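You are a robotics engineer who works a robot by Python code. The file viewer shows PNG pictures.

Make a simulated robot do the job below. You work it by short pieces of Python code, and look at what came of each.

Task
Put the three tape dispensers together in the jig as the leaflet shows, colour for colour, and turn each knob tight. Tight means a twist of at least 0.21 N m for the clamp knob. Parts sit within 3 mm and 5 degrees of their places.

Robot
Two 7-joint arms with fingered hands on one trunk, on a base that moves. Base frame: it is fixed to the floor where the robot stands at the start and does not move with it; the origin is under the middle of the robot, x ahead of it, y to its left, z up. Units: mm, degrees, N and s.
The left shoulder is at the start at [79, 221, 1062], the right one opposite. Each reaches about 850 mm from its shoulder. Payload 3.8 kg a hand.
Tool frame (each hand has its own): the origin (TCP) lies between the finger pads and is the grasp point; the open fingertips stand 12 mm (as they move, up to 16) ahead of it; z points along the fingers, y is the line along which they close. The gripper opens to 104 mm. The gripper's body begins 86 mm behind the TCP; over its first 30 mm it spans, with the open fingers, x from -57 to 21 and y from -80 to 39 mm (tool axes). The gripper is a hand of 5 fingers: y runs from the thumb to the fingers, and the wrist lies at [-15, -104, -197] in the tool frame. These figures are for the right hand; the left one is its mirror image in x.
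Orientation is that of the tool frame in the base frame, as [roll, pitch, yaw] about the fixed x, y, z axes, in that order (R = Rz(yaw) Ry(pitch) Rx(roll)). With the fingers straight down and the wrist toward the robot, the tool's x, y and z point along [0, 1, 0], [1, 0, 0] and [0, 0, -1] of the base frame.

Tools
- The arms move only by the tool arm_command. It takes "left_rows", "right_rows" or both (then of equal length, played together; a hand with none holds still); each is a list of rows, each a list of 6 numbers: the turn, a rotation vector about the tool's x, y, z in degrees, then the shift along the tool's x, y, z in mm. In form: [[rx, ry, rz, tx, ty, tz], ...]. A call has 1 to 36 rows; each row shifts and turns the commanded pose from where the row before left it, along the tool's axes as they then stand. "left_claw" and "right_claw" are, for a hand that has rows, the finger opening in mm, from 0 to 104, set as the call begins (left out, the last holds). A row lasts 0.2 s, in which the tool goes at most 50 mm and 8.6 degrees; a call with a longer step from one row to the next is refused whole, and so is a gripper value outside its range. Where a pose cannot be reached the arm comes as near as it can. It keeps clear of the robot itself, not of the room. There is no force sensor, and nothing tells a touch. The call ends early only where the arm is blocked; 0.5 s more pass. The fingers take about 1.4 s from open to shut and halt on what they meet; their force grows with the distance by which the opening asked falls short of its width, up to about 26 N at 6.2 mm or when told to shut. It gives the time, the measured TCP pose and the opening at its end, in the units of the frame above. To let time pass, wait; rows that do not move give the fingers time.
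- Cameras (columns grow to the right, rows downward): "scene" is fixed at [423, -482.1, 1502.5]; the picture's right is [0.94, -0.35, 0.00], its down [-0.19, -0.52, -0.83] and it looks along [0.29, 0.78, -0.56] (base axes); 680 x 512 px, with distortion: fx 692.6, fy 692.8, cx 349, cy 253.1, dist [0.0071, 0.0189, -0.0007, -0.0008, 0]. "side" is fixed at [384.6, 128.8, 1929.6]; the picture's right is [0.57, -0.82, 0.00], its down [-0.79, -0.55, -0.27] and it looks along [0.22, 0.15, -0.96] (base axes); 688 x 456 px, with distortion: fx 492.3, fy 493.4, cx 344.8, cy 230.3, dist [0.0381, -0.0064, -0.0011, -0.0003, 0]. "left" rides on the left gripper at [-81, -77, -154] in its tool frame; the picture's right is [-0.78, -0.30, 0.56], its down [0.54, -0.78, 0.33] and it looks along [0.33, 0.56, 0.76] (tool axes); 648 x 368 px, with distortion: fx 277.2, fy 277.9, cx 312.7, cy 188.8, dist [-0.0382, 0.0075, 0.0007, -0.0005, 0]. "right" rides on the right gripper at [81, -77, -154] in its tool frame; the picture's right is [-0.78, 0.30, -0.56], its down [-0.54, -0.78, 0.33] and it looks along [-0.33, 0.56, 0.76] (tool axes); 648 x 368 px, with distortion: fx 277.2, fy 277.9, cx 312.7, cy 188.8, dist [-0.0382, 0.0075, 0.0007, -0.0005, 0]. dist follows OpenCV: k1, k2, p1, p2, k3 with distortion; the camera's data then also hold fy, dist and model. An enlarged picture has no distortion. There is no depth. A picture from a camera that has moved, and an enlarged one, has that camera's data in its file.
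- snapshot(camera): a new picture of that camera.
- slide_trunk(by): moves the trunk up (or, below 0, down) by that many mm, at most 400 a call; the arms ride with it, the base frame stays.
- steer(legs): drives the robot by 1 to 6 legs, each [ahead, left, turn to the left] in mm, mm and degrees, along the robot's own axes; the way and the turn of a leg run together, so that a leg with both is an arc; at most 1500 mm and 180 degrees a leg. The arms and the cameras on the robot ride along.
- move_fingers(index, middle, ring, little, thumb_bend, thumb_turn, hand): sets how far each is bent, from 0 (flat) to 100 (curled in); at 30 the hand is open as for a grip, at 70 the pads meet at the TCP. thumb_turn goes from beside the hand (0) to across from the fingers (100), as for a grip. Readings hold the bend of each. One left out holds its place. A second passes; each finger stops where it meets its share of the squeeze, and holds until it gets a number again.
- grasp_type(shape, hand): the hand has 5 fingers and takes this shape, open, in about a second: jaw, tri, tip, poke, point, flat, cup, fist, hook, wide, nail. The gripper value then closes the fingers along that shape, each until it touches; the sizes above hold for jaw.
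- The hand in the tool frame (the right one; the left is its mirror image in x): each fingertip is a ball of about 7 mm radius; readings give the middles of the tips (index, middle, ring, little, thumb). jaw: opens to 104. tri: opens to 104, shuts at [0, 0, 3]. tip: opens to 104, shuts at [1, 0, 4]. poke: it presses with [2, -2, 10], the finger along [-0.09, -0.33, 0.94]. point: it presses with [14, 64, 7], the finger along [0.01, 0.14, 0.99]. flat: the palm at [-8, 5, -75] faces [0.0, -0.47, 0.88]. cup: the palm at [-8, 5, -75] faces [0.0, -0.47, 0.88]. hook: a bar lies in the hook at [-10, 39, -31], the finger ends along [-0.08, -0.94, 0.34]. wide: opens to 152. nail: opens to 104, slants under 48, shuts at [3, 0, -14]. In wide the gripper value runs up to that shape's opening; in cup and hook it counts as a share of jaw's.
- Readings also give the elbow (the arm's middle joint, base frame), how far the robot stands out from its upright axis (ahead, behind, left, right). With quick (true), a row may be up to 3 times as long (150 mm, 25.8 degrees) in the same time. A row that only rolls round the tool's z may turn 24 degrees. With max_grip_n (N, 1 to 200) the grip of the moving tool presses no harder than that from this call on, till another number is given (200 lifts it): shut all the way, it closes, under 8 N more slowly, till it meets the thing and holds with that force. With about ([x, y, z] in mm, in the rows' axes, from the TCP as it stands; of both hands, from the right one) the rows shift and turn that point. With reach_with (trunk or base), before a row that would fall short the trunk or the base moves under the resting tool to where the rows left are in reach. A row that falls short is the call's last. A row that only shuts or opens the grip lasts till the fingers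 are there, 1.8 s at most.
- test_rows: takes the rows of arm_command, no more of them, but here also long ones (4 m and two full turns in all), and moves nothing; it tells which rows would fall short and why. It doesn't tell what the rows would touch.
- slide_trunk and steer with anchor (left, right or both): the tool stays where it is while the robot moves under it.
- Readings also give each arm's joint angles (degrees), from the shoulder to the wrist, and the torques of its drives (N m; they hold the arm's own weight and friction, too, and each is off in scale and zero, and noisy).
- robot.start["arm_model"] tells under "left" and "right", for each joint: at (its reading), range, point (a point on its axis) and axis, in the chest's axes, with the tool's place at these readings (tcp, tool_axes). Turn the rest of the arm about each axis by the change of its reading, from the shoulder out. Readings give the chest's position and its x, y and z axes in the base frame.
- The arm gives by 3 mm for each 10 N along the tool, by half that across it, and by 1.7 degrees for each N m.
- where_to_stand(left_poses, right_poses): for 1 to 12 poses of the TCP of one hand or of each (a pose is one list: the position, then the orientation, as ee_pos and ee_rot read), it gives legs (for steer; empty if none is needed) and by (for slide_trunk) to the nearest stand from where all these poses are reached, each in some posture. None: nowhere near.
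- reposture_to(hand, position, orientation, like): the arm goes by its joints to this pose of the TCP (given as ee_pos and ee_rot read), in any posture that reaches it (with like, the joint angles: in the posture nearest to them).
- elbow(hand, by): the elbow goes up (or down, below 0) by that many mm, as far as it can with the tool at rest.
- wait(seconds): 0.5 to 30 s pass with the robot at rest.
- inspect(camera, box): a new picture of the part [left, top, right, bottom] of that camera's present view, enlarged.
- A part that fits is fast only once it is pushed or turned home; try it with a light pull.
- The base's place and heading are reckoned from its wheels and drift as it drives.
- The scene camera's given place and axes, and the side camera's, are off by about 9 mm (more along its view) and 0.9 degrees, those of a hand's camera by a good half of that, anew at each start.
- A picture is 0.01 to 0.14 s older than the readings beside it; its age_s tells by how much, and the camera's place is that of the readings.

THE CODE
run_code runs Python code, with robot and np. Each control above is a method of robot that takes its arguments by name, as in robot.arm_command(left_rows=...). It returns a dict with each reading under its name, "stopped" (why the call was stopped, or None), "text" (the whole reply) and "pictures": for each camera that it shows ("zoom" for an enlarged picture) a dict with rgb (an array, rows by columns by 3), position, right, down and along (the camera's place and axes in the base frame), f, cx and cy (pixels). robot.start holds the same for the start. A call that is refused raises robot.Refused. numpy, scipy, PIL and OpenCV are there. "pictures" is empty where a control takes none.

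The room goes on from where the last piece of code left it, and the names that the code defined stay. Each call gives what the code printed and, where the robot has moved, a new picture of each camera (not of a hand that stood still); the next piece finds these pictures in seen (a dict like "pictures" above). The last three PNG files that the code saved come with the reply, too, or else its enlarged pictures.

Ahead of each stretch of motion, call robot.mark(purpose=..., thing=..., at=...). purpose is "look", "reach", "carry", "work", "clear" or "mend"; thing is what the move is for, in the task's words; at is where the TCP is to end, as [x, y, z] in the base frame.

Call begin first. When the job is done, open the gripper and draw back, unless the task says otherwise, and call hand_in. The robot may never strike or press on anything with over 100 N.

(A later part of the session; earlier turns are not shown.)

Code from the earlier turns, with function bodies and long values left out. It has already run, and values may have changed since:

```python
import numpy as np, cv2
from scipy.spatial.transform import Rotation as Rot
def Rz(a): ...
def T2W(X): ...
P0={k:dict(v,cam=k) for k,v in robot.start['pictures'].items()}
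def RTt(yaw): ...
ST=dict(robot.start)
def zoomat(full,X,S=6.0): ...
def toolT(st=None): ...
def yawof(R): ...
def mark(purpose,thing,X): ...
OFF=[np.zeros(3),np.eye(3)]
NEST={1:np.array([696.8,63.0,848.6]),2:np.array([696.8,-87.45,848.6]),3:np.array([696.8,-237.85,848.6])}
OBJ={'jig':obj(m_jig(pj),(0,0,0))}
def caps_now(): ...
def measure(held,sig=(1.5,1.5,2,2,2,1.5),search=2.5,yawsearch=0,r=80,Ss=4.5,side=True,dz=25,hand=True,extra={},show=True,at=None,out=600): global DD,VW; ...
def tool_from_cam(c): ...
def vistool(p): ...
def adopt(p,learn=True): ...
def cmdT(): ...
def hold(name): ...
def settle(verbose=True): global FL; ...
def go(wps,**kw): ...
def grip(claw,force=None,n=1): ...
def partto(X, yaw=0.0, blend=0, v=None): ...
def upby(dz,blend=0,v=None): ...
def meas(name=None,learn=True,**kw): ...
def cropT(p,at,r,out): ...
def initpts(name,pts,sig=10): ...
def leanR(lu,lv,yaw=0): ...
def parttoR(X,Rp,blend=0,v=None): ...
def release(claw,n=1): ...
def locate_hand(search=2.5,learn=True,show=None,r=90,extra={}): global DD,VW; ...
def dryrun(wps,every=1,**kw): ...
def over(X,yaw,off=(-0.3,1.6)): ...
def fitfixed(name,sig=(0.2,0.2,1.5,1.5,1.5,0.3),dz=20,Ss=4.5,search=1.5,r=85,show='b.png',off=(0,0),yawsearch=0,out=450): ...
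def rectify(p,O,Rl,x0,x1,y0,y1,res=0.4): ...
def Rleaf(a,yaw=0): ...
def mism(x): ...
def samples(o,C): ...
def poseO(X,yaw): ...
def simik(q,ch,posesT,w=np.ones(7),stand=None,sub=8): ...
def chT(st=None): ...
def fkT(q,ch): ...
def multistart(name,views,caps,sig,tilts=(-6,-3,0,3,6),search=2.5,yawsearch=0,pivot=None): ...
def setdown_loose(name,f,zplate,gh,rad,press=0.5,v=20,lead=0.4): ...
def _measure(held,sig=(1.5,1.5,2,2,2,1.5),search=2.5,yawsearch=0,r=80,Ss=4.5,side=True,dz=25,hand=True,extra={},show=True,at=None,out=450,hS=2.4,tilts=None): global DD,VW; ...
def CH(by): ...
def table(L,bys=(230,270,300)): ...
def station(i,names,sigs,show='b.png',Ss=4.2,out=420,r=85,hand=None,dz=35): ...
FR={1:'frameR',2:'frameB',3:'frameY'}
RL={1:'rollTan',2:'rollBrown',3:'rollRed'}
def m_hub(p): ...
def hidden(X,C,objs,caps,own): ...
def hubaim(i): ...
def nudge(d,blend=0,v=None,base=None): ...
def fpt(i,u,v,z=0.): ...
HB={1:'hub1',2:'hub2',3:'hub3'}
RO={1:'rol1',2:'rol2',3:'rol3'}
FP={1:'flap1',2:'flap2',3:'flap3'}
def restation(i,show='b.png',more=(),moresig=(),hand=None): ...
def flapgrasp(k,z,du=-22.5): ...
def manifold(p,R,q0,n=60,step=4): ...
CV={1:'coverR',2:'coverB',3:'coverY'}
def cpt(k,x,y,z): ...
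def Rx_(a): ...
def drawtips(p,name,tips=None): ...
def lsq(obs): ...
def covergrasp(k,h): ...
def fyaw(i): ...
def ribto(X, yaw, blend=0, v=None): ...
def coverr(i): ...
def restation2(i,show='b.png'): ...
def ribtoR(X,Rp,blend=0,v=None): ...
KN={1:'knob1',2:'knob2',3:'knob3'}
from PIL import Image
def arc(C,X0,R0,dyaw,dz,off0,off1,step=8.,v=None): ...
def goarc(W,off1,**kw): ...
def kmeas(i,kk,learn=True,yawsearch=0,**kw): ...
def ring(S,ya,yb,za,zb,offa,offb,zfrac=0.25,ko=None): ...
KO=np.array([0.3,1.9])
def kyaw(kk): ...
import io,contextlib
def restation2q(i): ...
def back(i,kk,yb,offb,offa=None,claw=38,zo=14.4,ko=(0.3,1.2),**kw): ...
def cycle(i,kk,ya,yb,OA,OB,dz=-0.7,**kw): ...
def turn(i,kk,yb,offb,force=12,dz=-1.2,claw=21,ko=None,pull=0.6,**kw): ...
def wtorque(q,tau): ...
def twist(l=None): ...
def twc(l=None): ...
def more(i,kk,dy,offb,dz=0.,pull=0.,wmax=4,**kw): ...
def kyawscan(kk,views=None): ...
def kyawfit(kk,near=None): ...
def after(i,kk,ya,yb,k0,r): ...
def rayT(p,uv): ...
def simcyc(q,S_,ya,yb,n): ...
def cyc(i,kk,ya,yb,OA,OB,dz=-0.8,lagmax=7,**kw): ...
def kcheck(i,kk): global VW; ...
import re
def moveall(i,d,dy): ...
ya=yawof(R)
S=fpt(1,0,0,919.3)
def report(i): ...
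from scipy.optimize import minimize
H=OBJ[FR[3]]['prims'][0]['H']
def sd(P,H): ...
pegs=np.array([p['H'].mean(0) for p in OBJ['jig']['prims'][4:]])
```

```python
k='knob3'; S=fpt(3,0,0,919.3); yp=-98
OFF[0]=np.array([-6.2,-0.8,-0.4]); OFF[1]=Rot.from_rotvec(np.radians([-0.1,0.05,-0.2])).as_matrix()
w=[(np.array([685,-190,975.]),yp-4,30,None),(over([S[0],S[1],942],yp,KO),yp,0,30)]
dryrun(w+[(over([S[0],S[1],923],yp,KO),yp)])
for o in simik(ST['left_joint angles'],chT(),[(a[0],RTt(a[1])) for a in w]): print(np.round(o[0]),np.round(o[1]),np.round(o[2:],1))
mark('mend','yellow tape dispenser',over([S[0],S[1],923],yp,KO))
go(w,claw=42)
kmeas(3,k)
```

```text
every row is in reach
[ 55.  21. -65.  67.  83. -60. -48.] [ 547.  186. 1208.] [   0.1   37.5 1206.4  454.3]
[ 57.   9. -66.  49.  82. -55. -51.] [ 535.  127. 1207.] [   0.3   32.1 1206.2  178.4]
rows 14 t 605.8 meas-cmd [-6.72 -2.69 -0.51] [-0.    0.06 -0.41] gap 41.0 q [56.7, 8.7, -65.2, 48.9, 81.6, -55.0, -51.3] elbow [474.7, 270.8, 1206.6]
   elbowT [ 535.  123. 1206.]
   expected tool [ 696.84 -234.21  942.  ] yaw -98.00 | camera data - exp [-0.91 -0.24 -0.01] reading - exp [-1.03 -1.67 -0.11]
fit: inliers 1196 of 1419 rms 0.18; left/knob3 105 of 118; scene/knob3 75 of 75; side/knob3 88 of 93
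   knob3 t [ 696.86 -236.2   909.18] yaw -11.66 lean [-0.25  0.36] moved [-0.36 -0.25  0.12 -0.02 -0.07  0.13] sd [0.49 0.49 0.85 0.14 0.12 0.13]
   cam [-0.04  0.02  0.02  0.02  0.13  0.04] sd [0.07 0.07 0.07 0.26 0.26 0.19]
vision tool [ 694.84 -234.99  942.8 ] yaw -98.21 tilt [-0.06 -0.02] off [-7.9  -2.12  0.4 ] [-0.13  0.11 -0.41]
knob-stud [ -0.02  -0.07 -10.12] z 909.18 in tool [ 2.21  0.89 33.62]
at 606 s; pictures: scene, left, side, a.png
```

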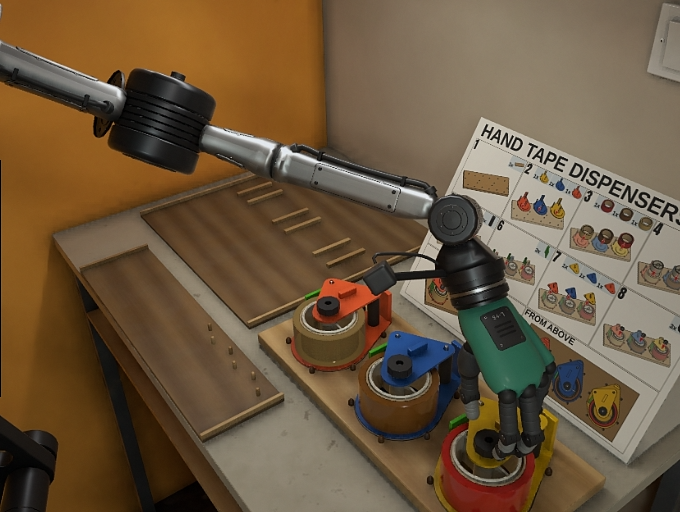

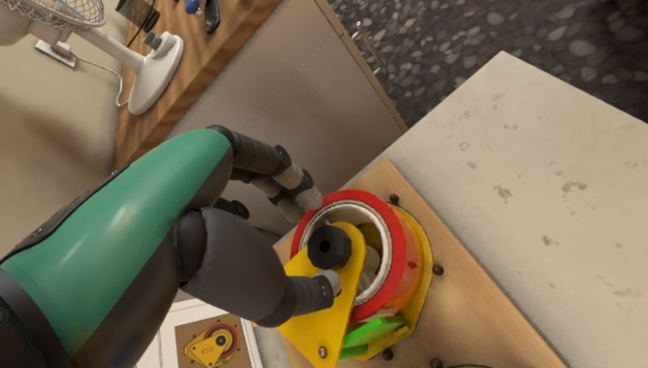

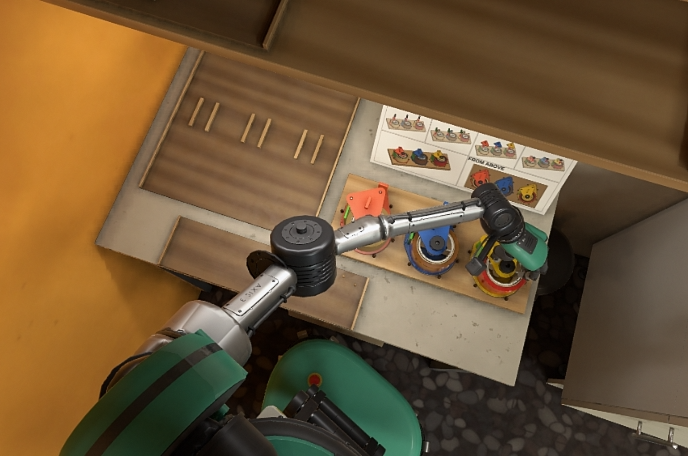

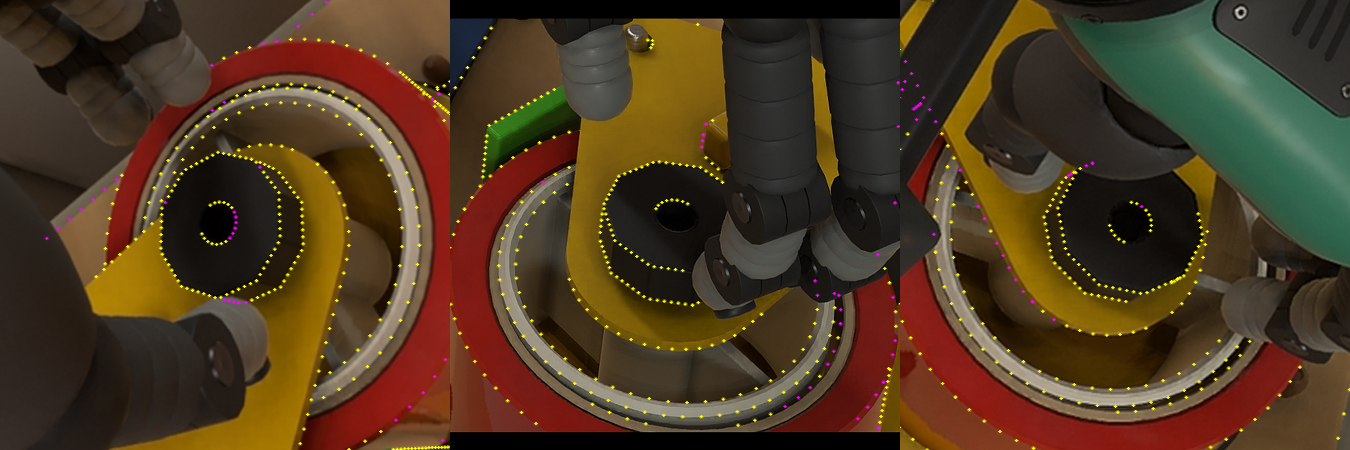

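```python
OFF[0]=np.array([-7.2,-1.6,0.1])
go([(over([S[0],S[1],923.3],yp,(0.3,1.5)),yp,0,25)],claw=39)
kmeas(3,k); kyawfit(k,near=-11.8)
X,R=toolT(); e=R.T@(OBJ[k]['t']-X); print(e)
def recentre(i,kk,frac=1.0,extra=0.8):
    X,R=toolT(); S=fpt(i,0,0,919.3); dy=-fyaw(i)*frac+extra; tgt=NEST[i][:2]+[-0.2,-0.05]
    rel0=kyaw(kk)-fyaw(i); y=yawof(R)+dy
    go([(over([tgt[0],tgt[1],X[2]+0.2],y,(0.3,1.6)),y,0,6)],claw=21,grip=12,pre=1)
    sv={n:(OBJ[n]['t'].copy(),OBJ[n]['R'].copy()) for n in OBJ}; res=[]
    for f in (0.,0.5,1.):
        for n in sv: OBJ[n]['t'],OBJ[n]['R']=sv[n][0].copy(),sv[n][1].copy()
        moveall(i,(tgt-S[:2])*f,(dy-extra)*f); b=io.StringIO()
        with contextlib.redirect_stdout(b): restation2(i,show=None); b.truncate(0); b.seek(0); restation2(i,show=None)
        m=re.findall(r'inliers (\d+) of (\d+)',b.getvalue())[0]; sc=int(m[0])/int(m[1])
        print(f,'score %.3f'%sc,np.round(OBJ[FR[i]]['t']-NEST[i],2),round(fyaw(i),2)); res.append((sc,{n:(OBJ[n]['t'].copy(),OBJ[n]['R'].copy()) for n in OBJ}))
    bs=max(res,key=lambda a:a[0])[1]
    for n in bs: OBJ[n]['t'],OBJ[n]['R']=bs[n]
    kmeas(i,kk); kyawfit(kk,near=rel0+fyaw(i)); print('knob against frame: was %.1f now %.1f'%(rel0,kyaw(kk)-fyaw(i)),'twist %.2f'%twist()); report(i)
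if np.hypot(e[0]-0.3,e[1]-1.5)<2: recentre(3,k)
```

```text
rows 2 t 606.8 meas-cmd [-6.38 -2.9  -1.01] [-0.22 -0.01 -0.22] gap 39.3 q [55.8, 6.3, -64.5, 43.6, 82.1, -53.4, -55.0] elbow [468.7, 263.2, 1203.3]
   elbowT [ 527.  117. 1202.]
   expected tool [ 696.79 -234.6   923.3 ] yaw -98.00 | camera data - exp [ 0.81  0.07 -1.92] reading - exp [ 0.42 -1.48 -1.11]
fit: inliers 1094 of 1287 rms 0.18; left/knob3 105 of 118; scene/knob3 71 of 72; side/knob3 69 of 70
   knob3 t [ 696.86 -236.16  909.18] yaw -11.90 lean [-0.3   0.42] moved [-0.42 -0.3  -0.24 -0.01 -0.03  0.  ] sd [0.49 0.49 0.94 0.14 0.13 0.14]
   cam [-0.02  0.01  0.02  0.02  0.07  0.02] sd [0.07 0.06 0.06 0.24 0.25 0.18]
vision tool [ 697.35 -234.82  922.63] yaw -97.76 tilt [-0.06 -0.06] off [-6.59 -1.65 -0.57] [-0.21  0.14 -0.17]
knob-stud [ -0.01  -0.03 -10.12] z 909.18 in tool [-0.29  1.38 13.45]
   knob yaw -11.6 score 0.95 [np.float64(-11.9), np.float64(-11.7), np.float64(-11.6)]
[-0.35  1.35 13.44]
rows 5 t 609.4 meas-cmd [-5.89 -1.52 -0.91] [-0.21  0.15 -0.46] gap 24.5 q [55.3, 7.7, -65.2, 46.6, 80.0, -51.8, -49.7] elbow [469.7, 269.6, 1200.4]
   elbowT [ 530.  123. 1199.]
   expected tool [ 696.17 -236.42  922.83] yaw -94.51 | camera data - exp [1.97 1.61 0.36] reading - exp [ 0.71 -0.08 -0.34]
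0.0 score 0.746 [0.04 0.35 0.38] -0.79
0.5 score 0.785 [0.07 0.27 0.37] -0.72
1.0 score 0.759 [0.1  0.23 0.34] -0.68
fit: inliers 968 of 1191 rms 0.17; left/knob3 70 of 74; scene/knob3 55 of 56; side/knob3 52 of 52
   knob3 t [ 696.79 -237.35  909.47] yaw -10.37 lean [0.05 0.27] moved [-0.27  0.05 -0.03  0.18  0.37  0.28] sd [0.64 0.54 1.16 0.16 0.17 0.19]
   cam [-0.03  0.01 -0.    0.03  0.1   0.03] sd [0.07 0.06 0.07 0.23 0.27 0.21]
vision tool [ 696.99 -235.32  922.6 ] yaw -94.83 tilt [-0.05 -0.01] off [-6.12 -0.36 -0.8 ] [-0.24  0.19 -0.49]
knob-stud [ 0.18  0.37 -9.83] z 909.47 in tool [-0.01  2.04 13.12]
   knob yaw -10.2 score 0.98 [np.float64(-10.3), np.float64(-10.3), np.float64(-10.2)]
knob against frame: was -9.1 now -9.5 twist 0.09
nest 3
  frame  yaw -0.7  | jig (0.1,0.3) 0.28 frame 0.00 | jig (0.2,-0.0) 0.17 frame 0.00
  roll   yaw 0.0  | jig (0.1,-0.8) 0.76 frame 1.02
  hub    yaw 0.0  | jig (0.0,1.1) 1.06 frame 0.79
  roller yaw 0.0  | jig (0.4,-0.9) 1.01 frame 0.43
  flap   yaw -1.3  | jig (1.4,-0.5) 1.49 frame 0.69 | jig (1.4,-0.0) 1.42 frame 0.66
  cover  yaw -1.9  | jig (0.0,1.5) 1.53 frame 1.27 | jig (0.6,0.4) 0.70 frame 0.64
  knob   yaw 0.0  | jig (0.3,0.7) 0.76 frame 0.48
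at 609 s; pictures: scene, left, side, a.png
```

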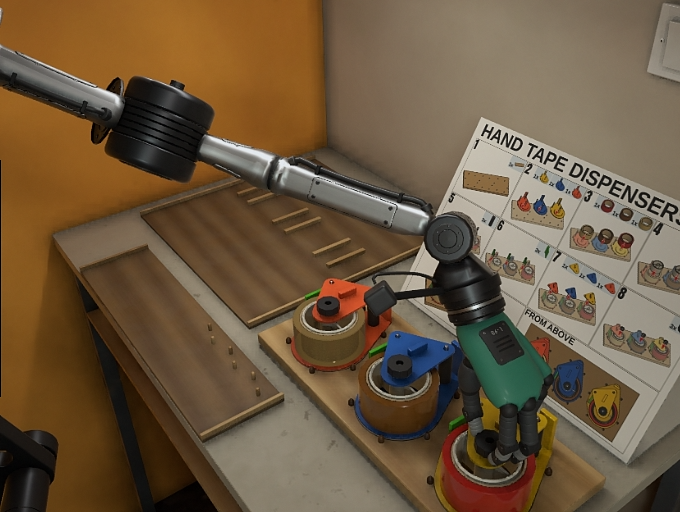

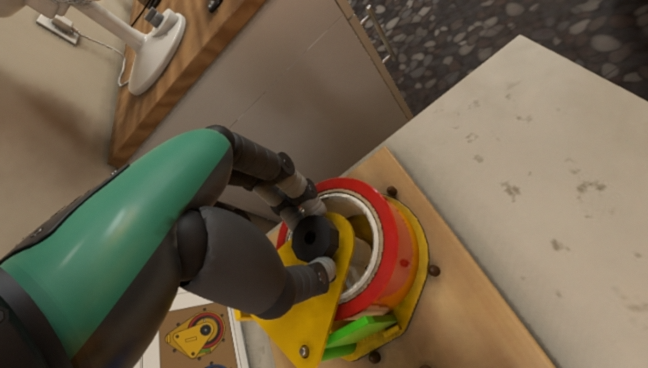

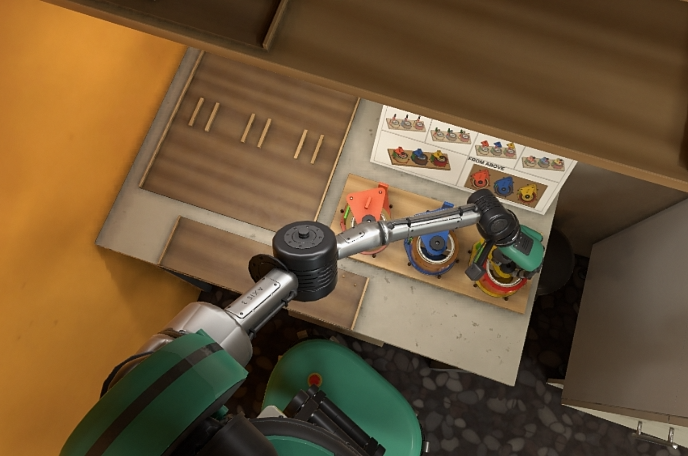

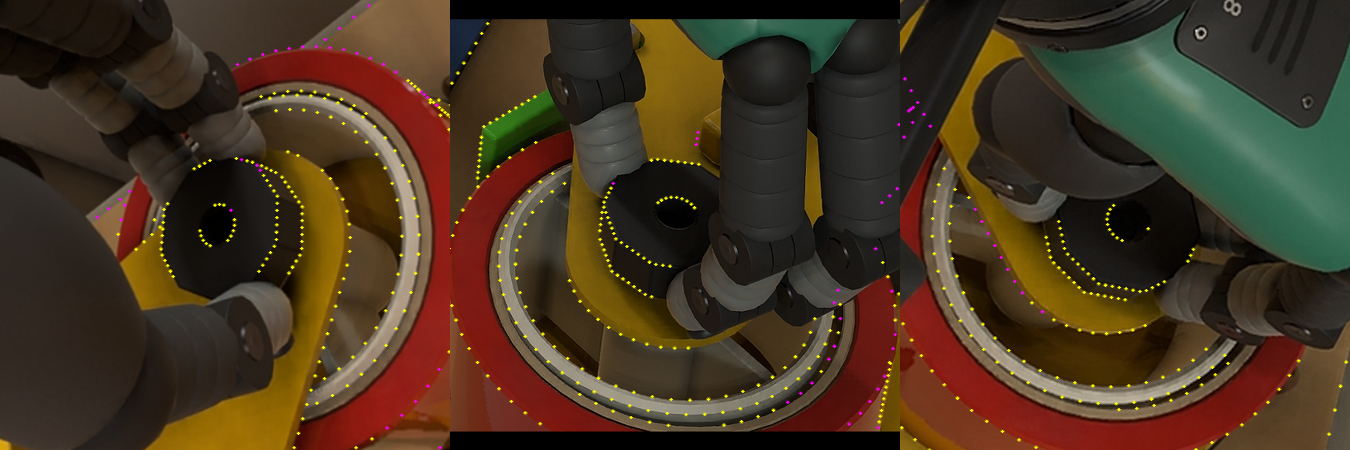

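```python
k='knob2'; S=fpt(2,0,0,919.3); yp=-100
OFF[0]=np.array([-5.9,-0.1,-0.4])
w=[upby(27,12,30),(over([S[0],S[1]-12,952],yp,KO),yp,10,None),(over([S[0],S[1],941],yp,KO),yp,0,20)]
dryrun(w+[(over([S[0],S[1],923],yp,KO),yp)])
mark('mend','blue tape dispenser',over([S[0],S[1],923],yp,KO))
go(w,claw=42,pre=1)
kmeas(2,k); kyawfit(k,near=15.2)
X,R=toolT(); e=R.T@(OBJ[k]['t']-X); print(e)
```

```text
every row is in reach
rows 8 t 612.7 meas-cmd [-5.02 -1.43  0.09] [ 0.22 -0.26 -0.19] gap 41.4 q [48.7, 36.8, -64.0, 77.4, 87.3, -56.1, -53.0] elbow [431.0, 415.5, 1201.8]
   elbowT [ 534.  274. 1201.]
   expected tool [697.98 -84.49 941.  ] yaw -100.00 | camera data - exp [ 0.56 -0.28 -0.17] reading - exp [ 0.47 -1.52  0.49]
fit: inliers 1762 of 2092 rms 0.18; left/knob2 106 of 117; scene/knob2 47 of 56; side/knob2 78 of 78
   knob2 t [698.1  -86.31 908.98] yaw 15.28 lean [0.17 0.7 ] moved [-0.7   0.17 -0.03  0.15  0.1   0.12] sd [0.55 0.59 0.84 0.15 0.12 0.15]
   cam [-0.05  0.01 -0.01  0.06  0.21 -0.16] sd [0.04 0.06 0.03 0.22 0.16 0.17]
vision tool [697.79 -84.64 942.59] yaw -99.69 tilt [ 0.5  -0.04] off [-6.04 -0.29  1.19] [-0.13 -0.3  -0.18]
knob-stud [  0.15   0.1  -10.32] z 908.98 in tool [ 0.29  1.62 33.61]
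   knob yaw 15.4 score 0.92 [np.float64(15.3), np.float64(15.3), np.float64(15.4)]
[ 0.31  1.52 33.6 ]
at 613 s; pictures: scene, left, side, a.png
```

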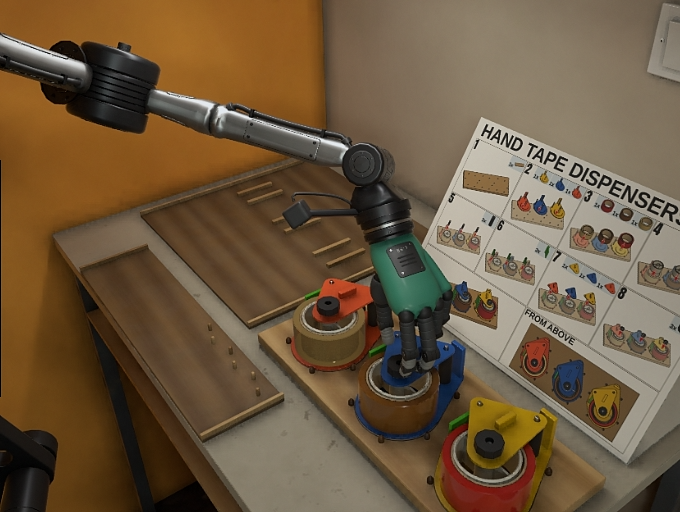

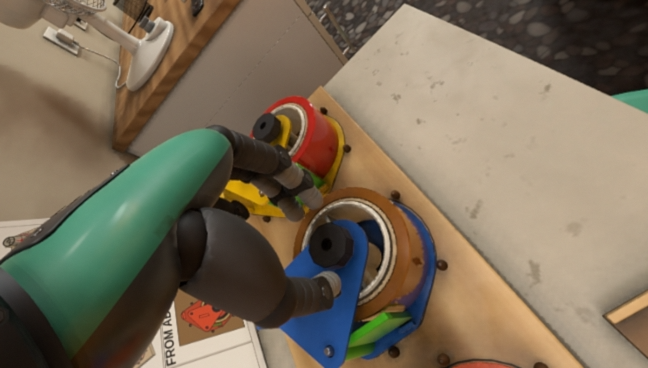

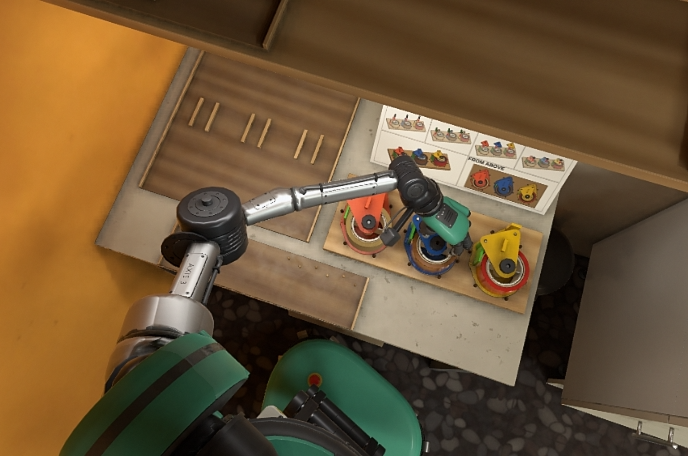

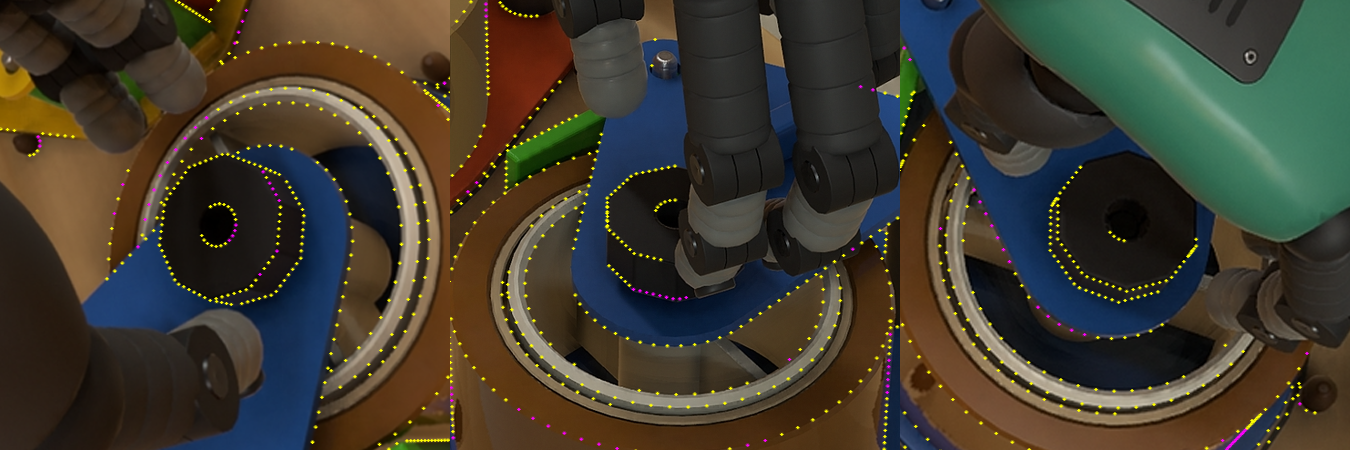

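```python
OFF[0][2]=0.3
go([(over([S[0],S[1],923.0],yp,(0.3,1.5)),yp,0,25)],claw=38)
kmeas(2,k); kyawfit(k,near=15.2)
X,R=toolT(); e=R.T@(OBJ[k]['t']-X); print(e)
if np.hypot(e[0]-0.3,e[1]-1.5)<2: recentre(2,k)
```

```text
rows 2 t 613.5 meas-cmd [-3.7  -2.82  1.69] [ 0.12  0.13 -0.39] gap 39.2 q [47.8, 34.6, -63.9, 73.2, 88.3, -56.0, -56.4] elbow [433.5, 402.9, 1196.0]
   elbowT [ 533.  261. 1195.]
   expected tool [697.91 -84.89 923.  ] yaw -100.00 | camera data - exp [ 0.18 -0.52 -0.99] reading - exp [ 1.53 -3.09  1.39]
fit: inliers 1613 of 1931 rms 0.18; left/knob2 100 of 110; scene/knob2 45 of 51; side/knob2 55 of 55
   knob2 t [698.03 -86.27 909.13] yaw 15.35 lean [0.2  0.45] moved [-0.45  0.2  -0.04  0.09  0.15  0.14] sd [0.6  0.57 1.02 0.15 0.14 0.16]
   cam [-0.03  0.02 -0.01  0.1   0.11 -0.05] sd [0.04 0.05 0.03 0.2  0.14 0.17]
vision tool [697.99 -85.74 924.08] yaw -100.19 tilt [-0.41  0.02] off [-5.72 -1.09  1.38] [-0.23  0.09 -0.37]
knob-stud [  0.09   0.15 -10.17] z 909.13 in tool [ 0.24  0.5  14.95]
   knob yaw 15.4 score 0.95 [np.float64(15.4), np.float64(15.4), np.float64(15.5)]
[ 0.26  0.43 14.94]
rows 4 t 615.5 meas-cmd [-2.99 -0.96  0.19] [ 0.21 -0.14 -0.27] gap 23.8 q [47.1, 35.7, -64.1, 75.5, 86.3, -54.0, -52.7] elbow [428.3, 408.6, 1193.0]
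   elbowT [ 530.  268. 1192.]
   expected tool [696.39 -85.86 924.28] yaw -97.91 | camera data - exp [ 1.12  1.4  -1.11] reading - exp [ 2.65 -0.64 -1.2 ]
0.0 score 0.834 [-0.87 -0.24  0.18] -0.68
0.5 score 0.855 [-0.88 -0.32  0.23] -0.64
1.0 score 0.857 [-0.88 -0.32  0.26] -0.63
fit: inliers 1567 of 1887 rms 0.18; left/knob2 67 of 77; scene/knob2 36 of 38; side/knob2 40 of 42
   knob2 t [696.45 -87.38 909.46] yaw 16.18 lean [0.74 0.22] moved [-0.23  0.74 -0.72  0.67  0.38  0.32] sd [0.7  0.58 1.31 0.17 0.19 0.22]
   cam [-0.03  0.    0.    0.01  0.09 -0.09] sd [0.04 0.06 0.03 0.21 0.16 0.19]
vision tool [696.66 -85.72 923.89] yaw -97.86 tilt [0.22 0.07] off [-5.49 -0.88  0.99] [-0.1  -0.1  -0.32]
knob-stud [ 0.67  0.38 -9.84] z 909.46 in tool [-0.04  1.7  14.43]
   knob yaw 16.1 score 0.93 [np.float64(16.1), np.float64(16.2), np.float64(16.2)]
knob against frame: was 16.9 now 16.7 twist 0.06
nest 2
  frame  yaw -0.6  | jig (-0.9,-0.3) 0.94 frame 0.00 | jig (-0.8,-0.6) 0.98 frame 0.00
  roll   yaw 0.0  | jig (-0.8,-0.3) 0.82 frame 0.11
  hub    yaw 0.0  | jig (-0.4,-0.1) 0.37 frame 0.58
  roller yaw 0.0  | jig (0.0,-0.6) 0.60 frame 1.08
  flap   yaw 0.4  | jig (0.1,0.3) 0.27 frame 1.09 | jig (0.1,0.1) 0.15 frame 0.78
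  cover  yaw -1.5  | jig (-0.6,1.2) 1.34 frame 1.52 | jig (-0.2,0.3) 0.41 frame 1.13
  knob   yaw 0.0  | jig (-0.1,0.1) 0.16 frame 0.95
at 616 s; pictures: scene, left, side, a.png
```

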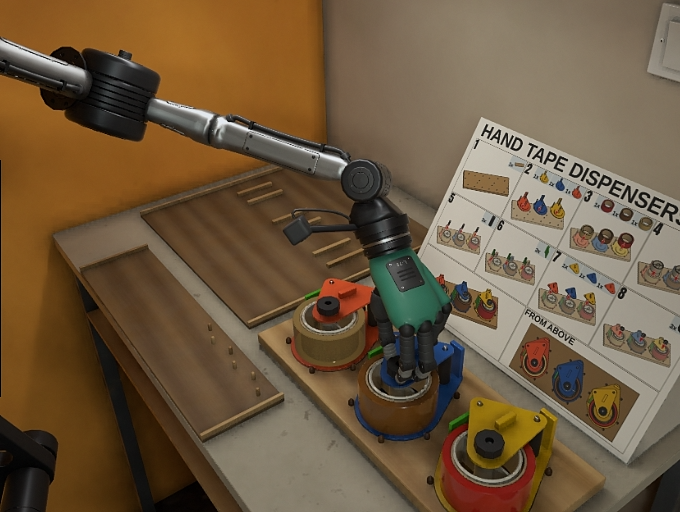

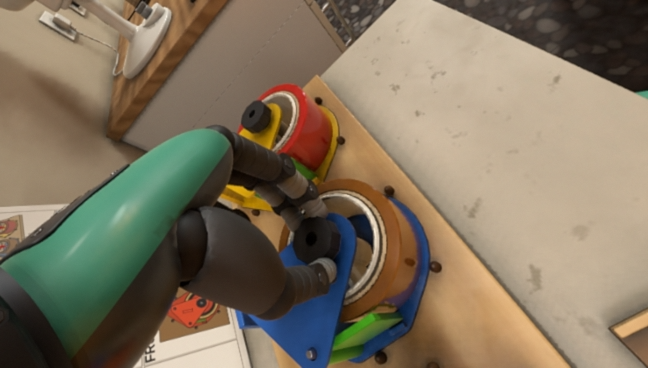

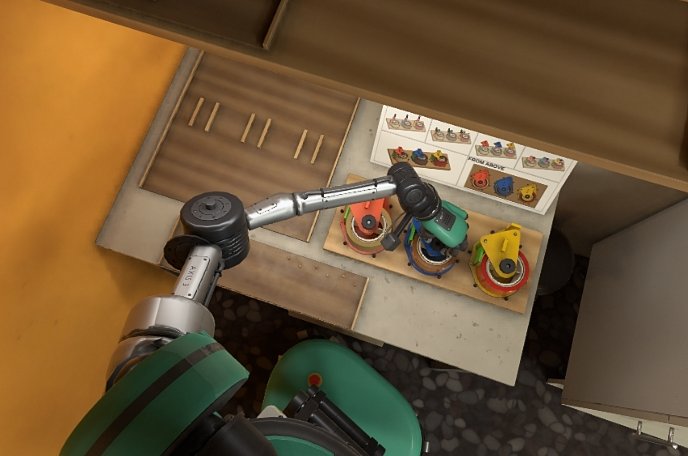

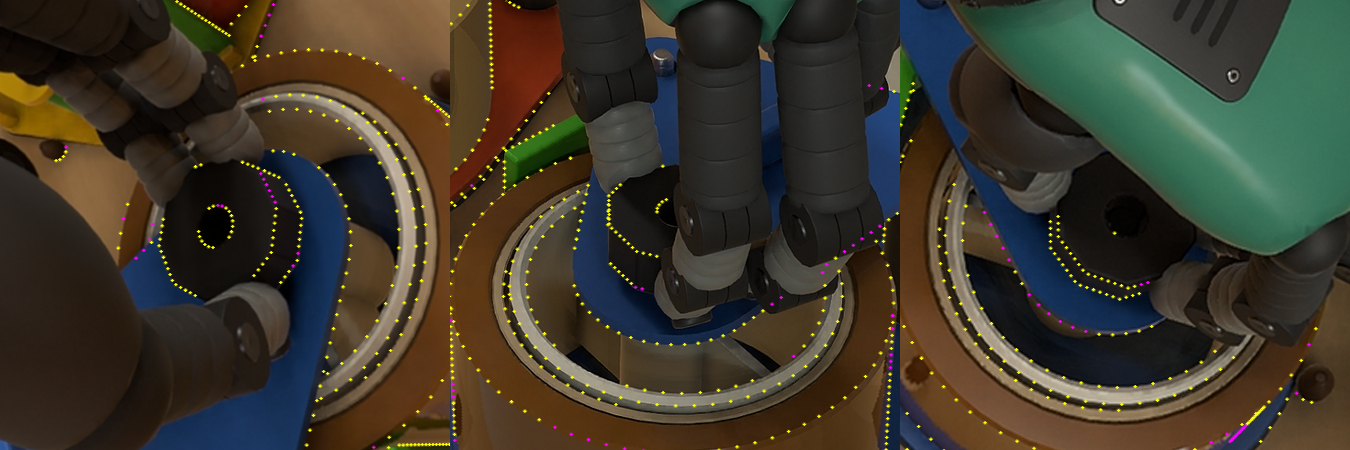

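```python
w=[upby(30,14,30),(np.array([670,-10,985.]),-104,40,None),(np.array([610,230,1005.]),-120,0,None)]
dryrun(w)
for o in simik(ST['left_joint angles'],chT(),[(a[0],RTt(a[1]) if np.ndim(a[1])==0 else a[1]) for a in w]): print(np.round(o[0]),np.round(o[1]),np.round(o[2:],1))
mark('clear','blue tape dispenser',np.array([610,230,1005.]))
go(w,claw=50,pre=1)
for i in (1,2,3):
    with contextlib.redirect_stdout(io.StringIO()): restation2(i,show=None); restation2(i,show=None); kcheck(i,KN[i])
    report(i); print('  knob against frame %.1f, height %.2f; z of frame, roll, hub, roller, flap, cover'%(kyaw(KN[i])-fyaw(i),OBJ[KN[i]]['t'][2]-OBJ[FR[i]]['t'][2]),[round(OBJ[n]['t'][2],1) for n in (FR[i],RL[i],HB[i],RO[i],FP[i],CV[i])],'lean',np.round(OBJ[FR[i]]['R'][:2,2]*57.3,2),np.round(OBJ[CV[i]]['R'][:2,2]*57.3,2))
Image.fromarray(zoomat(P0['side'],T2W(np.array([745,-85,880.])),2.7)['rgb']).resize((1376,904),Image.LANCZOS).save('a.png')
Image.fromarray(zoomat(P0['scene'],T2W(np.array([780,-100,900.])),1.75)['rgb']).resize((1224,922),Image.LANCZOS).save('b.png')
```

```text
every row is in reach
[ 49.  38. -63.  80.  86. -56. -49.] [ 535.  278. 1206.] [   0.2   59.  1199.3  278.5]
[ 45.  53. -60.  95.  94. -60. -56.] [ 515.  349. 1230.] [   0.1   49.4 1207.7  349. ]
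[  29.   92.  -57.  105.  126.  -64. -102.] [ 426.  466. 1354.] [   0.1   38.4 1232.5  465.9]
rows 12 t 620.1 meas-cmd [-1.37 -2.73  2.18] [ 0.33  0.   -0.43] gap 49.6 q [27.6, 91.0, -54.2, 104.8, 124.4, -65.1, -100.4] elbow [278.5, 570.2, 1352.9]
   elbowT [ 432.  465. 1352.]
   expected tool [ 610.  230. 1005.] yaw -120.00 | camera data - exp [ 2.52 -0.55 -0.96] reading - exp [ 3.43 -2.94  1.19]
nest 1
  frame  yaw -2.2  | jig (0.1,1.0) 0.95 frame 0.00 | jig (0.4,0.1) 0.36 frame 0.00
  roll   yaw 0.0  | jig (0.4,-0.0) 0.38 frame 1.01
  hub    yaw 0.0  | jig (0.2,0.7) 0.70 frame 0.34
  roller yaw 0.0  | jig (0.0,-1.5) 1.48 frame 0.50
  flap   yaw 0.4  | jig (1.9,-0.1) 1.90 frame 0.59 | jig (1.9,-0.2) 1.91 frame 0.39
  cover  yaw -2.8  | jig (0.5,2.2) 2.23 frame 1.31 | jig (1.3,0.5) 1.39 frame 1.07
  knob   yaw 0.0  | jig (0.3,1.4) 1.40 frame 0.47
  knob against frame 7.8, height 58.11; z of frame, roll, hub, roller, flap, cover [np.float64(850.5), np.float64(854.0), np.float64(856.1), np.float64(852.8), np.float64(852.7), np.float64(905.0)] lean [0.05 0.12] [0.13 0.16]
nest 2
  frame  yaw -0.7  | jig (-0.7,0.1) 0.70 frame 0.00 | jig (-0.6,-0.2) 0.63 frame 0.00
  roll   yaw 0.0  | jig (-0.8,-0.2) 0.79 frame 0.26
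  hub    yaw 0.0  | jig (-0.4,0.1) 0.37 frame 0.33
  roller yaw 0.0  | jig (0.0,-0.5) 0.48 frame 0.81
  flap   yaw 0.4  | jig (0.1,0.4) 0.44 frame 0.84 | jig (0.1,0.3) 0.34 frame 0.54
  cover  yaw -1.6  | jig (-0.6,1.3) 1.44 frame 1.23 | jig (-0.2,0.4) 0.41 frame 0.75
  knob   yaw 0.0  | jig (0.1,0.4) 0.39 frame 0.88
  knob against frame 16.3, height 58.50; z of frame, roll, hub, roller, flap, cover [np.float64(850.6), np.float64(854.0), np.float64(856.1), np.float64(853.2), np.float64(853.2), np.float64(905.2)] lean [0.02 0.14] [0.13 0.2 ]
nest 3
  frame  yaw -0.6  | jig (0.3,0.4) 0.52 frame 0.00 | jig (0.4,0.2) 0.43 frame 0.00
  roll   yaw 0.0  | jig (0.2,-0.5) 0.57 frame 0.97
  hub    yaw 0.0  | jig (0.0,1.2) 1.16 frame 0.79
  roller yaw 0.0  | jig (0.5,-0.8) 0.91 frame 0.41
  flap   yaw -1.2  | jig (1.5,-0.2) 1.50 frame 0.62 | jig (1.5,0.1) 1.49 frame 0.59
  cover  yaw -2.2  | jig (0.1,1.7) 1.69 frame 1.29 | jig (0.7,0.4) 0.81 frame 0.43
  knob   yaw 0.0  | jig (0.3,0.9) 0.96 frame 0.49
  knob against frame -9.7, height 58.47; z of frame, roll, hub, roller, flap, cover [np.float64(850.7), np.float64(854.1), np.float64(856.7), np.float64(853.5), np.float64(853.2), np.float64(905.9)] lean [ 0.06 -0.02] [0.55 0.26]
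at 620 s; pictures: scene, left, side, a.png, b.png
```

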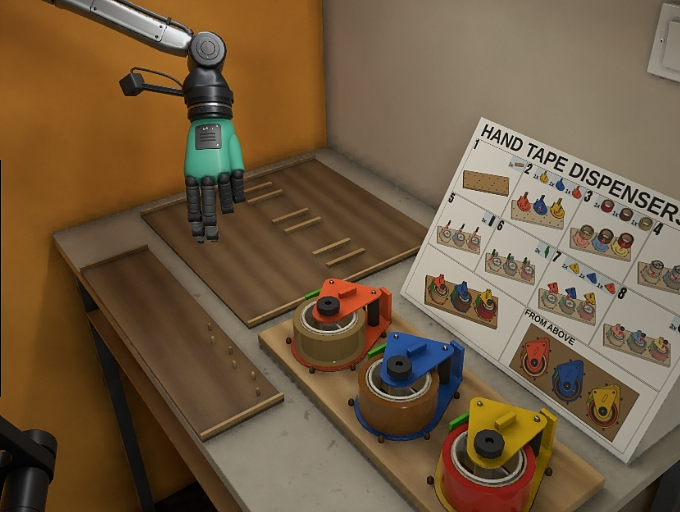

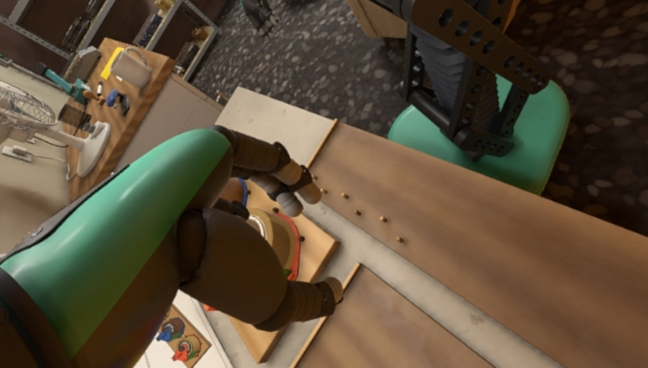

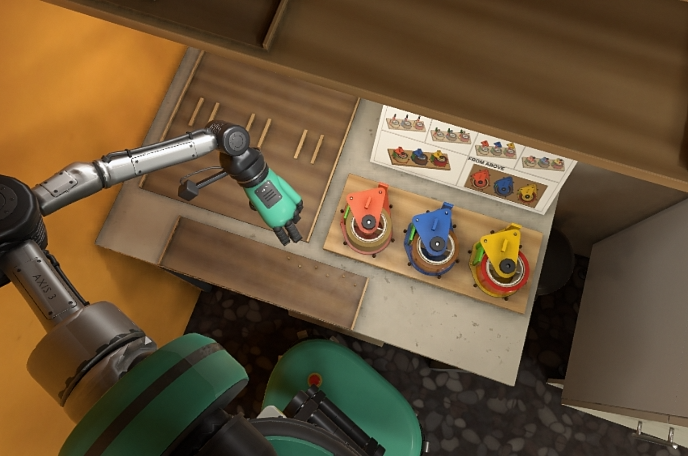

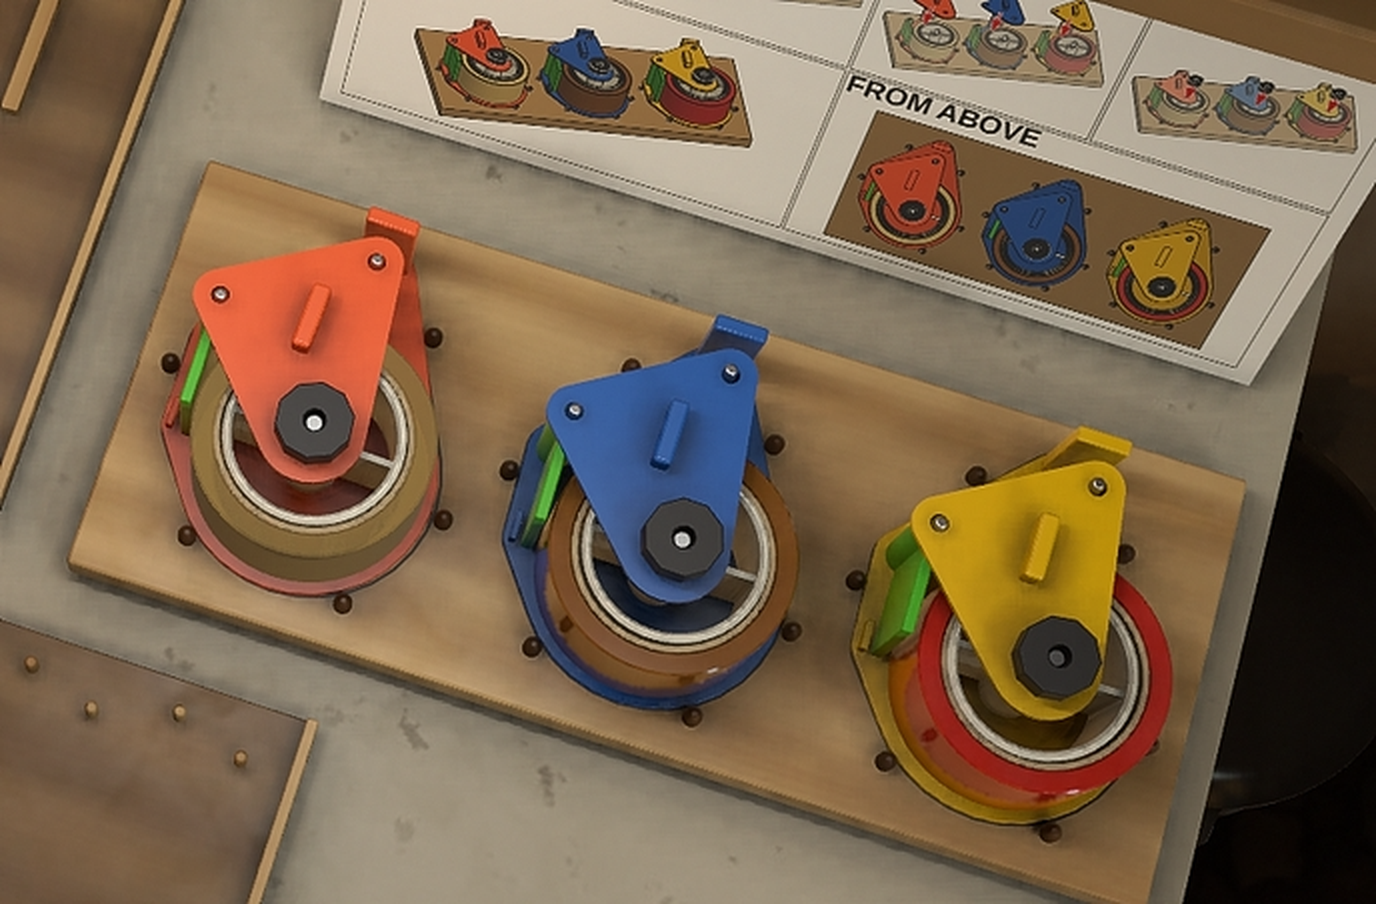

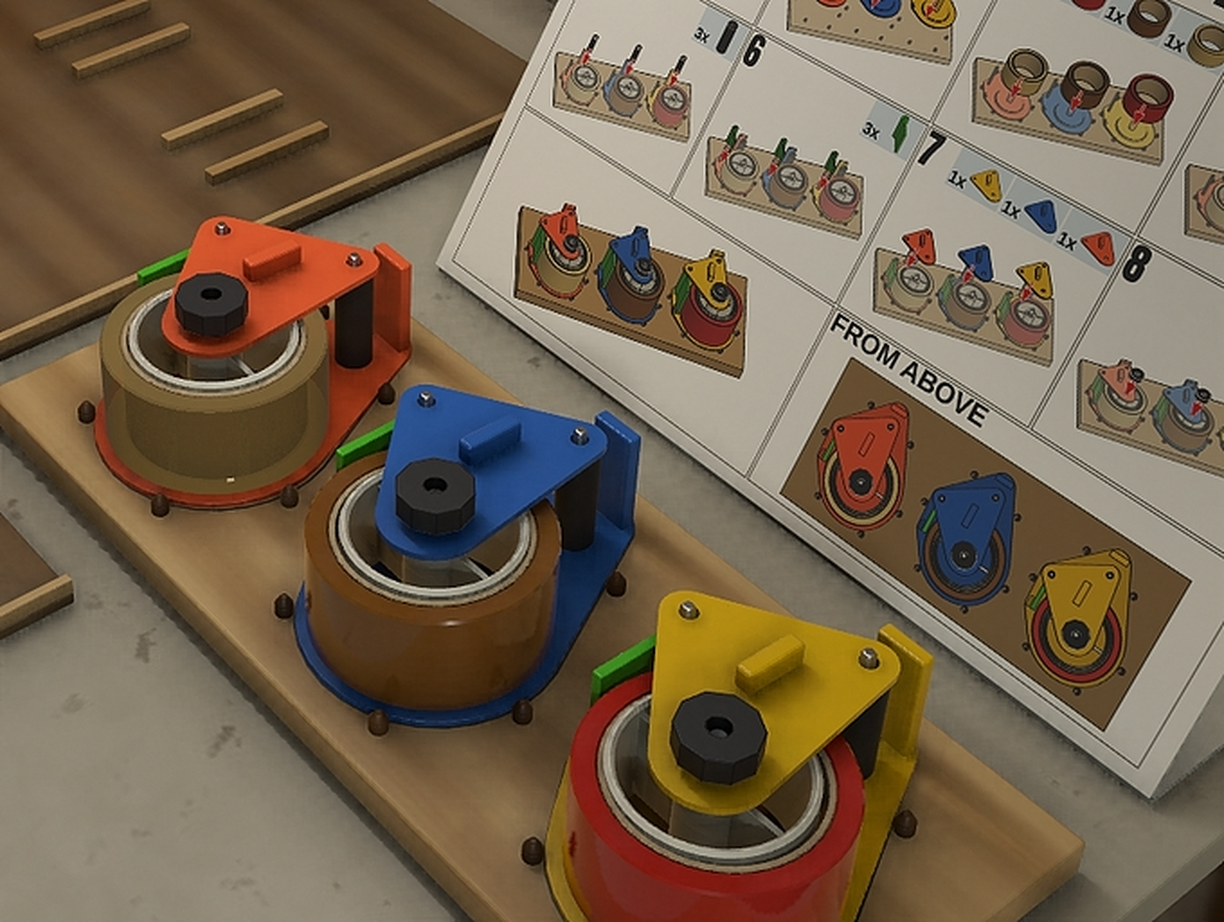

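Request:
hand_in()

```text
Handed in.
```

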